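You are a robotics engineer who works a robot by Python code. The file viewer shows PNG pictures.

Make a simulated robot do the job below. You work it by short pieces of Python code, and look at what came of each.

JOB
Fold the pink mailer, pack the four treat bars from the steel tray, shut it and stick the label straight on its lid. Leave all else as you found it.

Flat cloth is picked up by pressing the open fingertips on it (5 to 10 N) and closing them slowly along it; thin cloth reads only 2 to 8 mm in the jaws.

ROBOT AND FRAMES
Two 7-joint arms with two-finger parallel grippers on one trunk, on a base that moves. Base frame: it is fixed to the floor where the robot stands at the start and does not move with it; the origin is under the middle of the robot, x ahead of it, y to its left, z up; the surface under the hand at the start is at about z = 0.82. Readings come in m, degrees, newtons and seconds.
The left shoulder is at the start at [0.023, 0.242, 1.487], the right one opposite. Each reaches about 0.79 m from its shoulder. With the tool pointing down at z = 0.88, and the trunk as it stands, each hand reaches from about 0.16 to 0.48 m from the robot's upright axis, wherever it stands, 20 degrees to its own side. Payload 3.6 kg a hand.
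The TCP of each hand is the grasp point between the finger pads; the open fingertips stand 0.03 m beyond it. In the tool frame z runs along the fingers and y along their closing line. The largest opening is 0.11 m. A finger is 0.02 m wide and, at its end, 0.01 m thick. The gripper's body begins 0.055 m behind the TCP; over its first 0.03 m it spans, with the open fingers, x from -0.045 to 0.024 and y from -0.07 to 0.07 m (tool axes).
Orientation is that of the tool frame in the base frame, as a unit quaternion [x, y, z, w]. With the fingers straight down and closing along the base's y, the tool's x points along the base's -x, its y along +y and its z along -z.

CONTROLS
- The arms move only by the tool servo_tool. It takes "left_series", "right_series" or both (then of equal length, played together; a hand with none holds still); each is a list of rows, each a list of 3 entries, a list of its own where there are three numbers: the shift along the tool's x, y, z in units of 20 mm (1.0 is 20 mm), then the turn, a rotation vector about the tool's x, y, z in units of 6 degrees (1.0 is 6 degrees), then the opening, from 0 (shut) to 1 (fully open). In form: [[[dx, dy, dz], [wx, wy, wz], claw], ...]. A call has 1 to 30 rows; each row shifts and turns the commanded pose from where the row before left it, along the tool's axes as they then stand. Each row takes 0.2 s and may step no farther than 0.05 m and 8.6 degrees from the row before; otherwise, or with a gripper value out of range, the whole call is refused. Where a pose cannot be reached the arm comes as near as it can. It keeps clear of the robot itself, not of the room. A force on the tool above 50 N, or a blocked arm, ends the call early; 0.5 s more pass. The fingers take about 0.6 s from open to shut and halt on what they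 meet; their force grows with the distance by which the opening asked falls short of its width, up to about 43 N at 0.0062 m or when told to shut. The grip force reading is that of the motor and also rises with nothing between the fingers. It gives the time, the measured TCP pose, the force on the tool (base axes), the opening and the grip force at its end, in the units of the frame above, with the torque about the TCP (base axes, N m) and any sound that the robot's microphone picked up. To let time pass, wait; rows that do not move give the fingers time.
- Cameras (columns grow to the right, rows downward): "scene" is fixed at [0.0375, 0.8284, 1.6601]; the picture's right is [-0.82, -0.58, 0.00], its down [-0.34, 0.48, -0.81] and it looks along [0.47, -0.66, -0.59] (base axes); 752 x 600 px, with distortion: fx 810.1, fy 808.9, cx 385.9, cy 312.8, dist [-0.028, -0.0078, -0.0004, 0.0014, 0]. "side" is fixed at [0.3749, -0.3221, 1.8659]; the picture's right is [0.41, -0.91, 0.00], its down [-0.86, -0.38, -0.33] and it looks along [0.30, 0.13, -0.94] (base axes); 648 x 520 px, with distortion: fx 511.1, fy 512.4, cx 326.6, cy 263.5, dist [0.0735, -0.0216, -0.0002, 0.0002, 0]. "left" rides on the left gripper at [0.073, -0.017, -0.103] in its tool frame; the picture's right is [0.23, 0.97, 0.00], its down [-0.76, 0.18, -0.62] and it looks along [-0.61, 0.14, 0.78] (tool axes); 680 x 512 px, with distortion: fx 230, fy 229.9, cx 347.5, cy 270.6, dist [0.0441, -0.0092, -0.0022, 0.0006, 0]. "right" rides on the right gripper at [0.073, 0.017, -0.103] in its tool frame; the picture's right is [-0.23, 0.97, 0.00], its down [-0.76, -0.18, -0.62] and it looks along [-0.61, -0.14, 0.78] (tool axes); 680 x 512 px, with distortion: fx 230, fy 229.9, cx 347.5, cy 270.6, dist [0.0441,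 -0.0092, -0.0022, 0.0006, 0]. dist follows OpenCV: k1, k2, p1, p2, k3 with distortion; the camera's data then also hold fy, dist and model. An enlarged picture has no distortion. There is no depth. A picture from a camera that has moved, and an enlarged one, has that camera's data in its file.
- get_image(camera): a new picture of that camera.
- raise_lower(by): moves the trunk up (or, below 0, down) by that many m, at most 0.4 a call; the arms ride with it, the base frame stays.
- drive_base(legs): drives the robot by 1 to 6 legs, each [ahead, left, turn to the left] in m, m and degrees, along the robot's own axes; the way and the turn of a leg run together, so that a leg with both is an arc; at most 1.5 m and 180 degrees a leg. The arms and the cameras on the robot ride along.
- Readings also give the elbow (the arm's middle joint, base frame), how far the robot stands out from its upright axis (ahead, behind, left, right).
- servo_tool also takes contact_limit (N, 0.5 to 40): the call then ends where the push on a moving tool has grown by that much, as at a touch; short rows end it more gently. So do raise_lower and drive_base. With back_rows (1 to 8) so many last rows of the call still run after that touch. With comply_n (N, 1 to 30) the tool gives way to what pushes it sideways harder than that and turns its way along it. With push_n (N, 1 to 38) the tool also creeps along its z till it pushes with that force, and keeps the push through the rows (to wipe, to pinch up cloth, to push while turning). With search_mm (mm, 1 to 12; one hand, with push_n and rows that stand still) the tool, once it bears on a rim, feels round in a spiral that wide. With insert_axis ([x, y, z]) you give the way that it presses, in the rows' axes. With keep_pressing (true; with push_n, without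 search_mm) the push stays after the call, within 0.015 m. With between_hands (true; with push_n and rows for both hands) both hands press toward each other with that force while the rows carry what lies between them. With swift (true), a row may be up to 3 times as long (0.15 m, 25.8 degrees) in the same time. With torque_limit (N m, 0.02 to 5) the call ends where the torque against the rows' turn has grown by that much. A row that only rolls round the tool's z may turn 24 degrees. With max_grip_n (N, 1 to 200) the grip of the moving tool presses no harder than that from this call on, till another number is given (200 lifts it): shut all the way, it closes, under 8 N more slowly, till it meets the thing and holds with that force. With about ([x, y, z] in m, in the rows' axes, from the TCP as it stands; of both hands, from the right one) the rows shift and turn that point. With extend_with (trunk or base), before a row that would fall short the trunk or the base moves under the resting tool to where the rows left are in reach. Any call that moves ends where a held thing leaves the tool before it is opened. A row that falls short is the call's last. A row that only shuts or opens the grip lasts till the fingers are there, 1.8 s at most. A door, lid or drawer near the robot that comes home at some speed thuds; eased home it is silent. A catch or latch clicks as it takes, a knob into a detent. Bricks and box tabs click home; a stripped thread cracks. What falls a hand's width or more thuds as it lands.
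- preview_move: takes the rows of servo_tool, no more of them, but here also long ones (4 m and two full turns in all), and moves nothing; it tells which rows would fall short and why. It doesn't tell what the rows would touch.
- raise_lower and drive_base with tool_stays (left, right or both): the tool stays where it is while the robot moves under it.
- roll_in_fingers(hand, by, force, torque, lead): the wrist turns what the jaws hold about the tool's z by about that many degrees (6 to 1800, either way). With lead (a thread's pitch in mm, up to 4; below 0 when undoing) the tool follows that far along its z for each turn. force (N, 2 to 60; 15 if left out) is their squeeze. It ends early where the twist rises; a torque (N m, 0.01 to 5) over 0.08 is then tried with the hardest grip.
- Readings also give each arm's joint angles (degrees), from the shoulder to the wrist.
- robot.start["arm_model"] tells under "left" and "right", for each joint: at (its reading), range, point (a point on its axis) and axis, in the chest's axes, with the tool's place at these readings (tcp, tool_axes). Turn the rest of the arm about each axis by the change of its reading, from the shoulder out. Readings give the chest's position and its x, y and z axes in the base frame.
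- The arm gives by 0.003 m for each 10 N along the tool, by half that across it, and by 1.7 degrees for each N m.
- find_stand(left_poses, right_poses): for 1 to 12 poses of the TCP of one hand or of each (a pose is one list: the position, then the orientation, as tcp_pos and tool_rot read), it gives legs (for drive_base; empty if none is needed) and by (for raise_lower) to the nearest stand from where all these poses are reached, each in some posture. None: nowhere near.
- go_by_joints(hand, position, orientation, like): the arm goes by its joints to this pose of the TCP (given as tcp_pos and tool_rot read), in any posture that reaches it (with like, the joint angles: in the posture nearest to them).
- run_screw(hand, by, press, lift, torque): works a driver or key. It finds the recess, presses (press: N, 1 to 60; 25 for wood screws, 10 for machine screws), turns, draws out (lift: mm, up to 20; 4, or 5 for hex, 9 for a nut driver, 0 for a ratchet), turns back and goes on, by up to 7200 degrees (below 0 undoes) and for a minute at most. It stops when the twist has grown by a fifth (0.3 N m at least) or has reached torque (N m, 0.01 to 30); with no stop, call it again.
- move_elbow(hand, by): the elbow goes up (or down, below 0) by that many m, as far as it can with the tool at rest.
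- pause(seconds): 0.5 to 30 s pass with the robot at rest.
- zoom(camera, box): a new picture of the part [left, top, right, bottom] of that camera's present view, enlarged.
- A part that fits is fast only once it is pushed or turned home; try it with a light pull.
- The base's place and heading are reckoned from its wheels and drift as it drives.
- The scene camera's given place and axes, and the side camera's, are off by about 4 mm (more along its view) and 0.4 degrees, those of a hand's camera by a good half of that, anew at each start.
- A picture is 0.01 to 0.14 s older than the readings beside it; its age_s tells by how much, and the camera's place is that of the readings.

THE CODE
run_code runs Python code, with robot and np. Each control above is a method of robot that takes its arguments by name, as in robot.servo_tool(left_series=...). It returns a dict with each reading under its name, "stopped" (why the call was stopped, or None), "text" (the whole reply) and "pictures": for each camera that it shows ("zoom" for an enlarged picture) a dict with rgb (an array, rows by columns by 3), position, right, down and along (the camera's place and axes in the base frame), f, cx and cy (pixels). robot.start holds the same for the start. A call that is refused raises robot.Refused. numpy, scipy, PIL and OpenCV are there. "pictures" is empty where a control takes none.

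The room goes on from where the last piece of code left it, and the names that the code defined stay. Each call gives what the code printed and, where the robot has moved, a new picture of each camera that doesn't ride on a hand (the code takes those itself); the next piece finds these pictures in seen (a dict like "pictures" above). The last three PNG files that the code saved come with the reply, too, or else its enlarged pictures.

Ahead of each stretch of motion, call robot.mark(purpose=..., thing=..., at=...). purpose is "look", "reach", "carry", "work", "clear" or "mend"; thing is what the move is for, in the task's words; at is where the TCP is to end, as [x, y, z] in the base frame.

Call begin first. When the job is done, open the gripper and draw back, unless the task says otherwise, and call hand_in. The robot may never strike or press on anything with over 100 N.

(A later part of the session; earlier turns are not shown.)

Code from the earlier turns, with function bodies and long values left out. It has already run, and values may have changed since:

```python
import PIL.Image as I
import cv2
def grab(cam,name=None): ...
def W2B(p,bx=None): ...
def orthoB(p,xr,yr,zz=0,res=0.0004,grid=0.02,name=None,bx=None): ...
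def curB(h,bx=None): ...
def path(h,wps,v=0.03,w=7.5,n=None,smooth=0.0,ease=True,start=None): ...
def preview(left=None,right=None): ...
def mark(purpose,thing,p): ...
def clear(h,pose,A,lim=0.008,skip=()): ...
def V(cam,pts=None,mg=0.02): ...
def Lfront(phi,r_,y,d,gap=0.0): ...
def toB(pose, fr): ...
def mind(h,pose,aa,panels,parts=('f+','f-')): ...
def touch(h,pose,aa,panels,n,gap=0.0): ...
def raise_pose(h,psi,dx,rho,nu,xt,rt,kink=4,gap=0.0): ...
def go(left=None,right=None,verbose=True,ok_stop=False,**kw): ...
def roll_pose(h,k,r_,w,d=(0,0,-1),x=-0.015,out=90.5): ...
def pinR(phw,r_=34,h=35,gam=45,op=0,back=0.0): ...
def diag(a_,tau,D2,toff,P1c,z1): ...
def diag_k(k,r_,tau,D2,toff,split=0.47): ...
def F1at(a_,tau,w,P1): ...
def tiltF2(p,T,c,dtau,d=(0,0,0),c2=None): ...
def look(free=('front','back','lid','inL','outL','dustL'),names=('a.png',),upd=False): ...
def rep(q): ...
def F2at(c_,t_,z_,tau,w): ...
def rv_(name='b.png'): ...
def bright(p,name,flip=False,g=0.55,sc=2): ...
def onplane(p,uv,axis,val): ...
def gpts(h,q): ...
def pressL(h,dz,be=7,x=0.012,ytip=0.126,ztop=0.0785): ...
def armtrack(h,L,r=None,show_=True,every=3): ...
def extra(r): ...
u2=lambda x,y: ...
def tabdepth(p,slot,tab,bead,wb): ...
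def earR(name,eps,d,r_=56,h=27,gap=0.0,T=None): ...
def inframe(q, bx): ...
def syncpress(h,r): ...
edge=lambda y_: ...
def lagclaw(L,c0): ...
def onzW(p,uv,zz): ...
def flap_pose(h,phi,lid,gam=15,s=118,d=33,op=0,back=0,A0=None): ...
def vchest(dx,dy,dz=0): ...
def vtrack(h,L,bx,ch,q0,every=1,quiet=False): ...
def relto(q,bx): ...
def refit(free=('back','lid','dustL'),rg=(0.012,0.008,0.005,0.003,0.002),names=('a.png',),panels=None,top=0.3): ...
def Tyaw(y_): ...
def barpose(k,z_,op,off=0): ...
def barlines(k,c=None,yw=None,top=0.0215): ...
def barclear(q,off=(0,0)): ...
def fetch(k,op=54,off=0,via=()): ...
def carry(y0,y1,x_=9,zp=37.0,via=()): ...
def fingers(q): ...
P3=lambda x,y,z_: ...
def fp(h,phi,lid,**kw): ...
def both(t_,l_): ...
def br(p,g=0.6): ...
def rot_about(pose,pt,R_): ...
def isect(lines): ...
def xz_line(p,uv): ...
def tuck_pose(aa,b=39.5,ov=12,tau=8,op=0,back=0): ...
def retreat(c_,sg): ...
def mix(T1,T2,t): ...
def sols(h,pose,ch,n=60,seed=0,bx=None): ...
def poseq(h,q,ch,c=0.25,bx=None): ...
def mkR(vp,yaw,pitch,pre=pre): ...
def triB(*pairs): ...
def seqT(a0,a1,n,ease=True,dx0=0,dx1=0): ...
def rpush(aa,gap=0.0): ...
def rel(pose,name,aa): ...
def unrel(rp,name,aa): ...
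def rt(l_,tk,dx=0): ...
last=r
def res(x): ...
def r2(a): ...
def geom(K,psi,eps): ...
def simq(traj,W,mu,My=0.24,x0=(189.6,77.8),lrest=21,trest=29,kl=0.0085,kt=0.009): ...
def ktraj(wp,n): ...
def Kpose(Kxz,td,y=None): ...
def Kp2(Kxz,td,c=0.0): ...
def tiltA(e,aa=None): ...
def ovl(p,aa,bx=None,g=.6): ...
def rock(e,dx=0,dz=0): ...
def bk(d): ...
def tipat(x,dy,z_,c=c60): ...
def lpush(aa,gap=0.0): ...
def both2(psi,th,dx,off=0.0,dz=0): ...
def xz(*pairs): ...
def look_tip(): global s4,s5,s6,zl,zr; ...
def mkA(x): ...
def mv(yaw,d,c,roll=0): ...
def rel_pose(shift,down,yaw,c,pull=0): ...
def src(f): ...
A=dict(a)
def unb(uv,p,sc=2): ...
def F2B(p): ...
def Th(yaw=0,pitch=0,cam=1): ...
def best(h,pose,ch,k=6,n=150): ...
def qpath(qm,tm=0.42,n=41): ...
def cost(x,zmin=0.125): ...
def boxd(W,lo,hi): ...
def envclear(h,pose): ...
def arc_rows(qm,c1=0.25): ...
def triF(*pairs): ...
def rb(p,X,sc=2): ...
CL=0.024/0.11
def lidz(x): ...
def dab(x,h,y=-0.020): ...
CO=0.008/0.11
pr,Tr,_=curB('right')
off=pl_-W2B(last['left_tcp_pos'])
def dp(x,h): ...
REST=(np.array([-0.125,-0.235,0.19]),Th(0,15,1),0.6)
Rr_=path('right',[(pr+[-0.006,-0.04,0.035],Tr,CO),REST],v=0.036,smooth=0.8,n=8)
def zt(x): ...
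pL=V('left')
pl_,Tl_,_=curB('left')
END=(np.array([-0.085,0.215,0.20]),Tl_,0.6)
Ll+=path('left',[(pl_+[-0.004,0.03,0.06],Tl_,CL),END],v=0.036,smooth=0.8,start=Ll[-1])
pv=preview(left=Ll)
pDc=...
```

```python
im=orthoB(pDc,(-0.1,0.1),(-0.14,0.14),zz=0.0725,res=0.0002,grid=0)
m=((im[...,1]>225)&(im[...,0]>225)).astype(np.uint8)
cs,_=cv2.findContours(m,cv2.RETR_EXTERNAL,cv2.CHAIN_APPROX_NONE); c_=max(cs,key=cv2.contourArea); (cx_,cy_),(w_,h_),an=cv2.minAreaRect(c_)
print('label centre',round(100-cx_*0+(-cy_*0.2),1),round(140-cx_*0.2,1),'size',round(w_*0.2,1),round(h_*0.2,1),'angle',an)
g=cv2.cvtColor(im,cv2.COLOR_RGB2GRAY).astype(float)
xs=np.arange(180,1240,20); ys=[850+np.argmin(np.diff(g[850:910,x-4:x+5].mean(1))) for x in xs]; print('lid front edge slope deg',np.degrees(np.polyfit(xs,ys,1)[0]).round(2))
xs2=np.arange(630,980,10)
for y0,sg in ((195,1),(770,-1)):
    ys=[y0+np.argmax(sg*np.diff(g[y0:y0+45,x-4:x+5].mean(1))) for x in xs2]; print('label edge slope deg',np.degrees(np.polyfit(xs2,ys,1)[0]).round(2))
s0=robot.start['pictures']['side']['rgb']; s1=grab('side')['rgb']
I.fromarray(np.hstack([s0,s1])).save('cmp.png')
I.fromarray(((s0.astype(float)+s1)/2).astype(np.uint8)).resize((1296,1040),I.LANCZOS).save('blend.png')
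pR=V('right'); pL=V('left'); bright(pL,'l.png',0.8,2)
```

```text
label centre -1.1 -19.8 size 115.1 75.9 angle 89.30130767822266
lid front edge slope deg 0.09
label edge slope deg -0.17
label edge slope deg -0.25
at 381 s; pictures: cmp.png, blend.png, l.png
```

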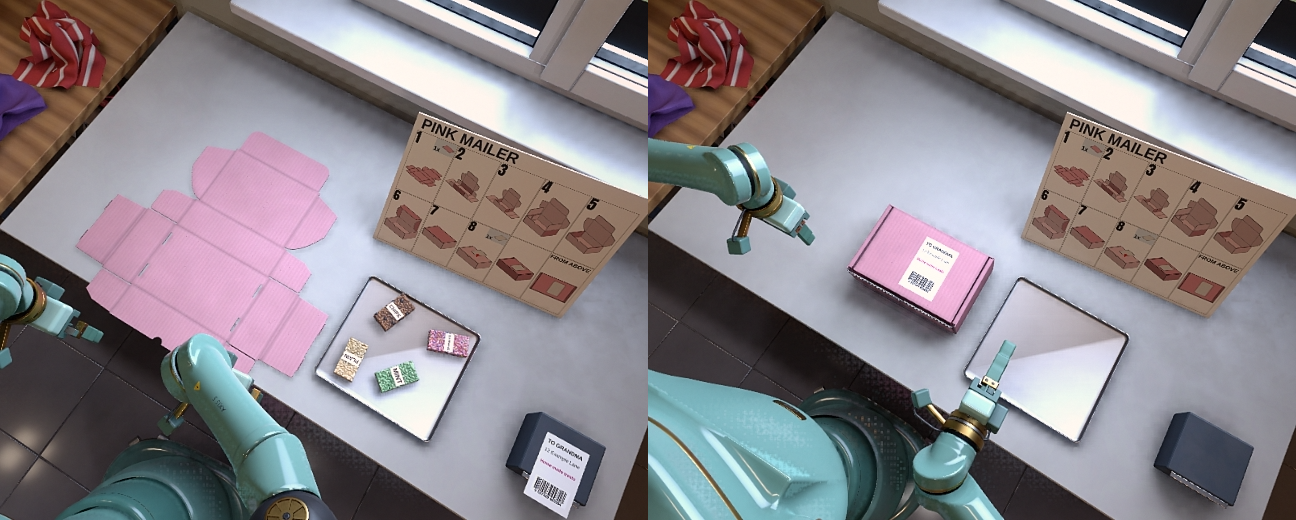

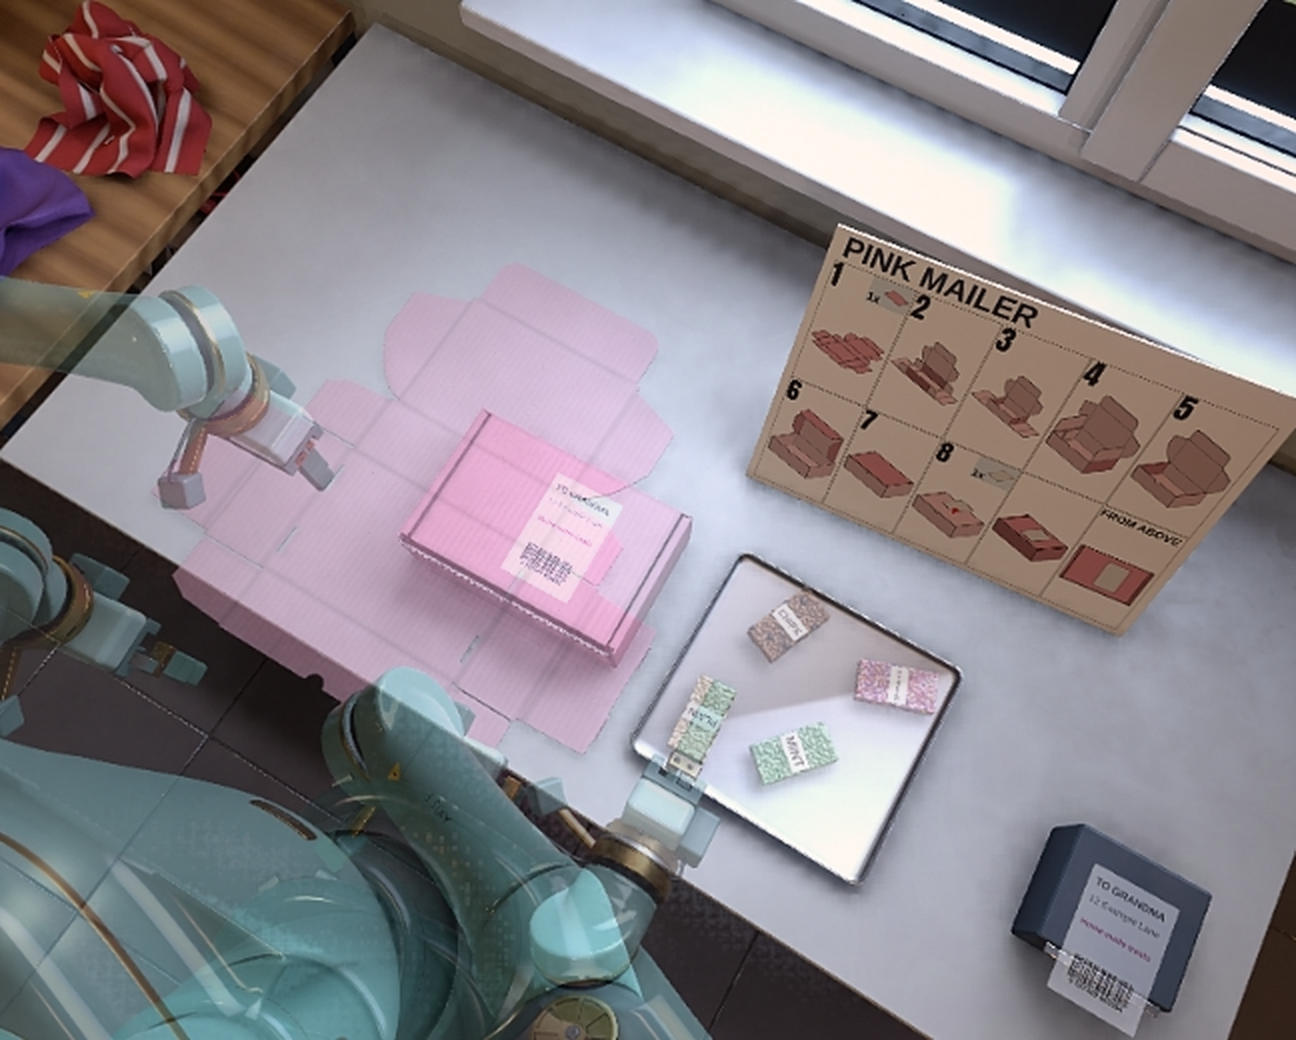

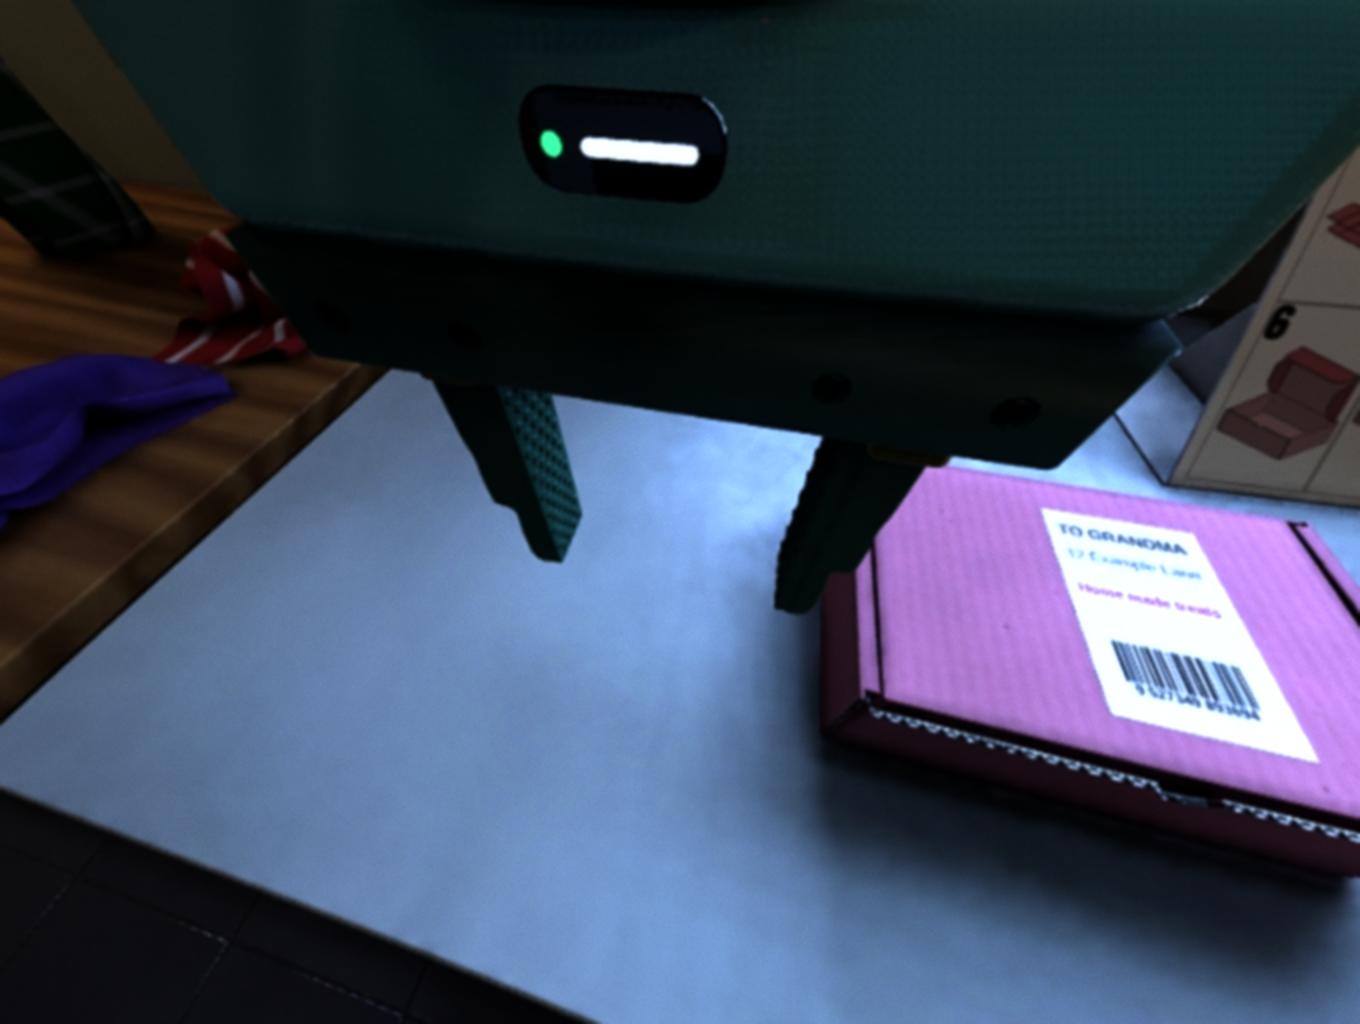

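Request:
hand_in()

```text
Handed in.
```

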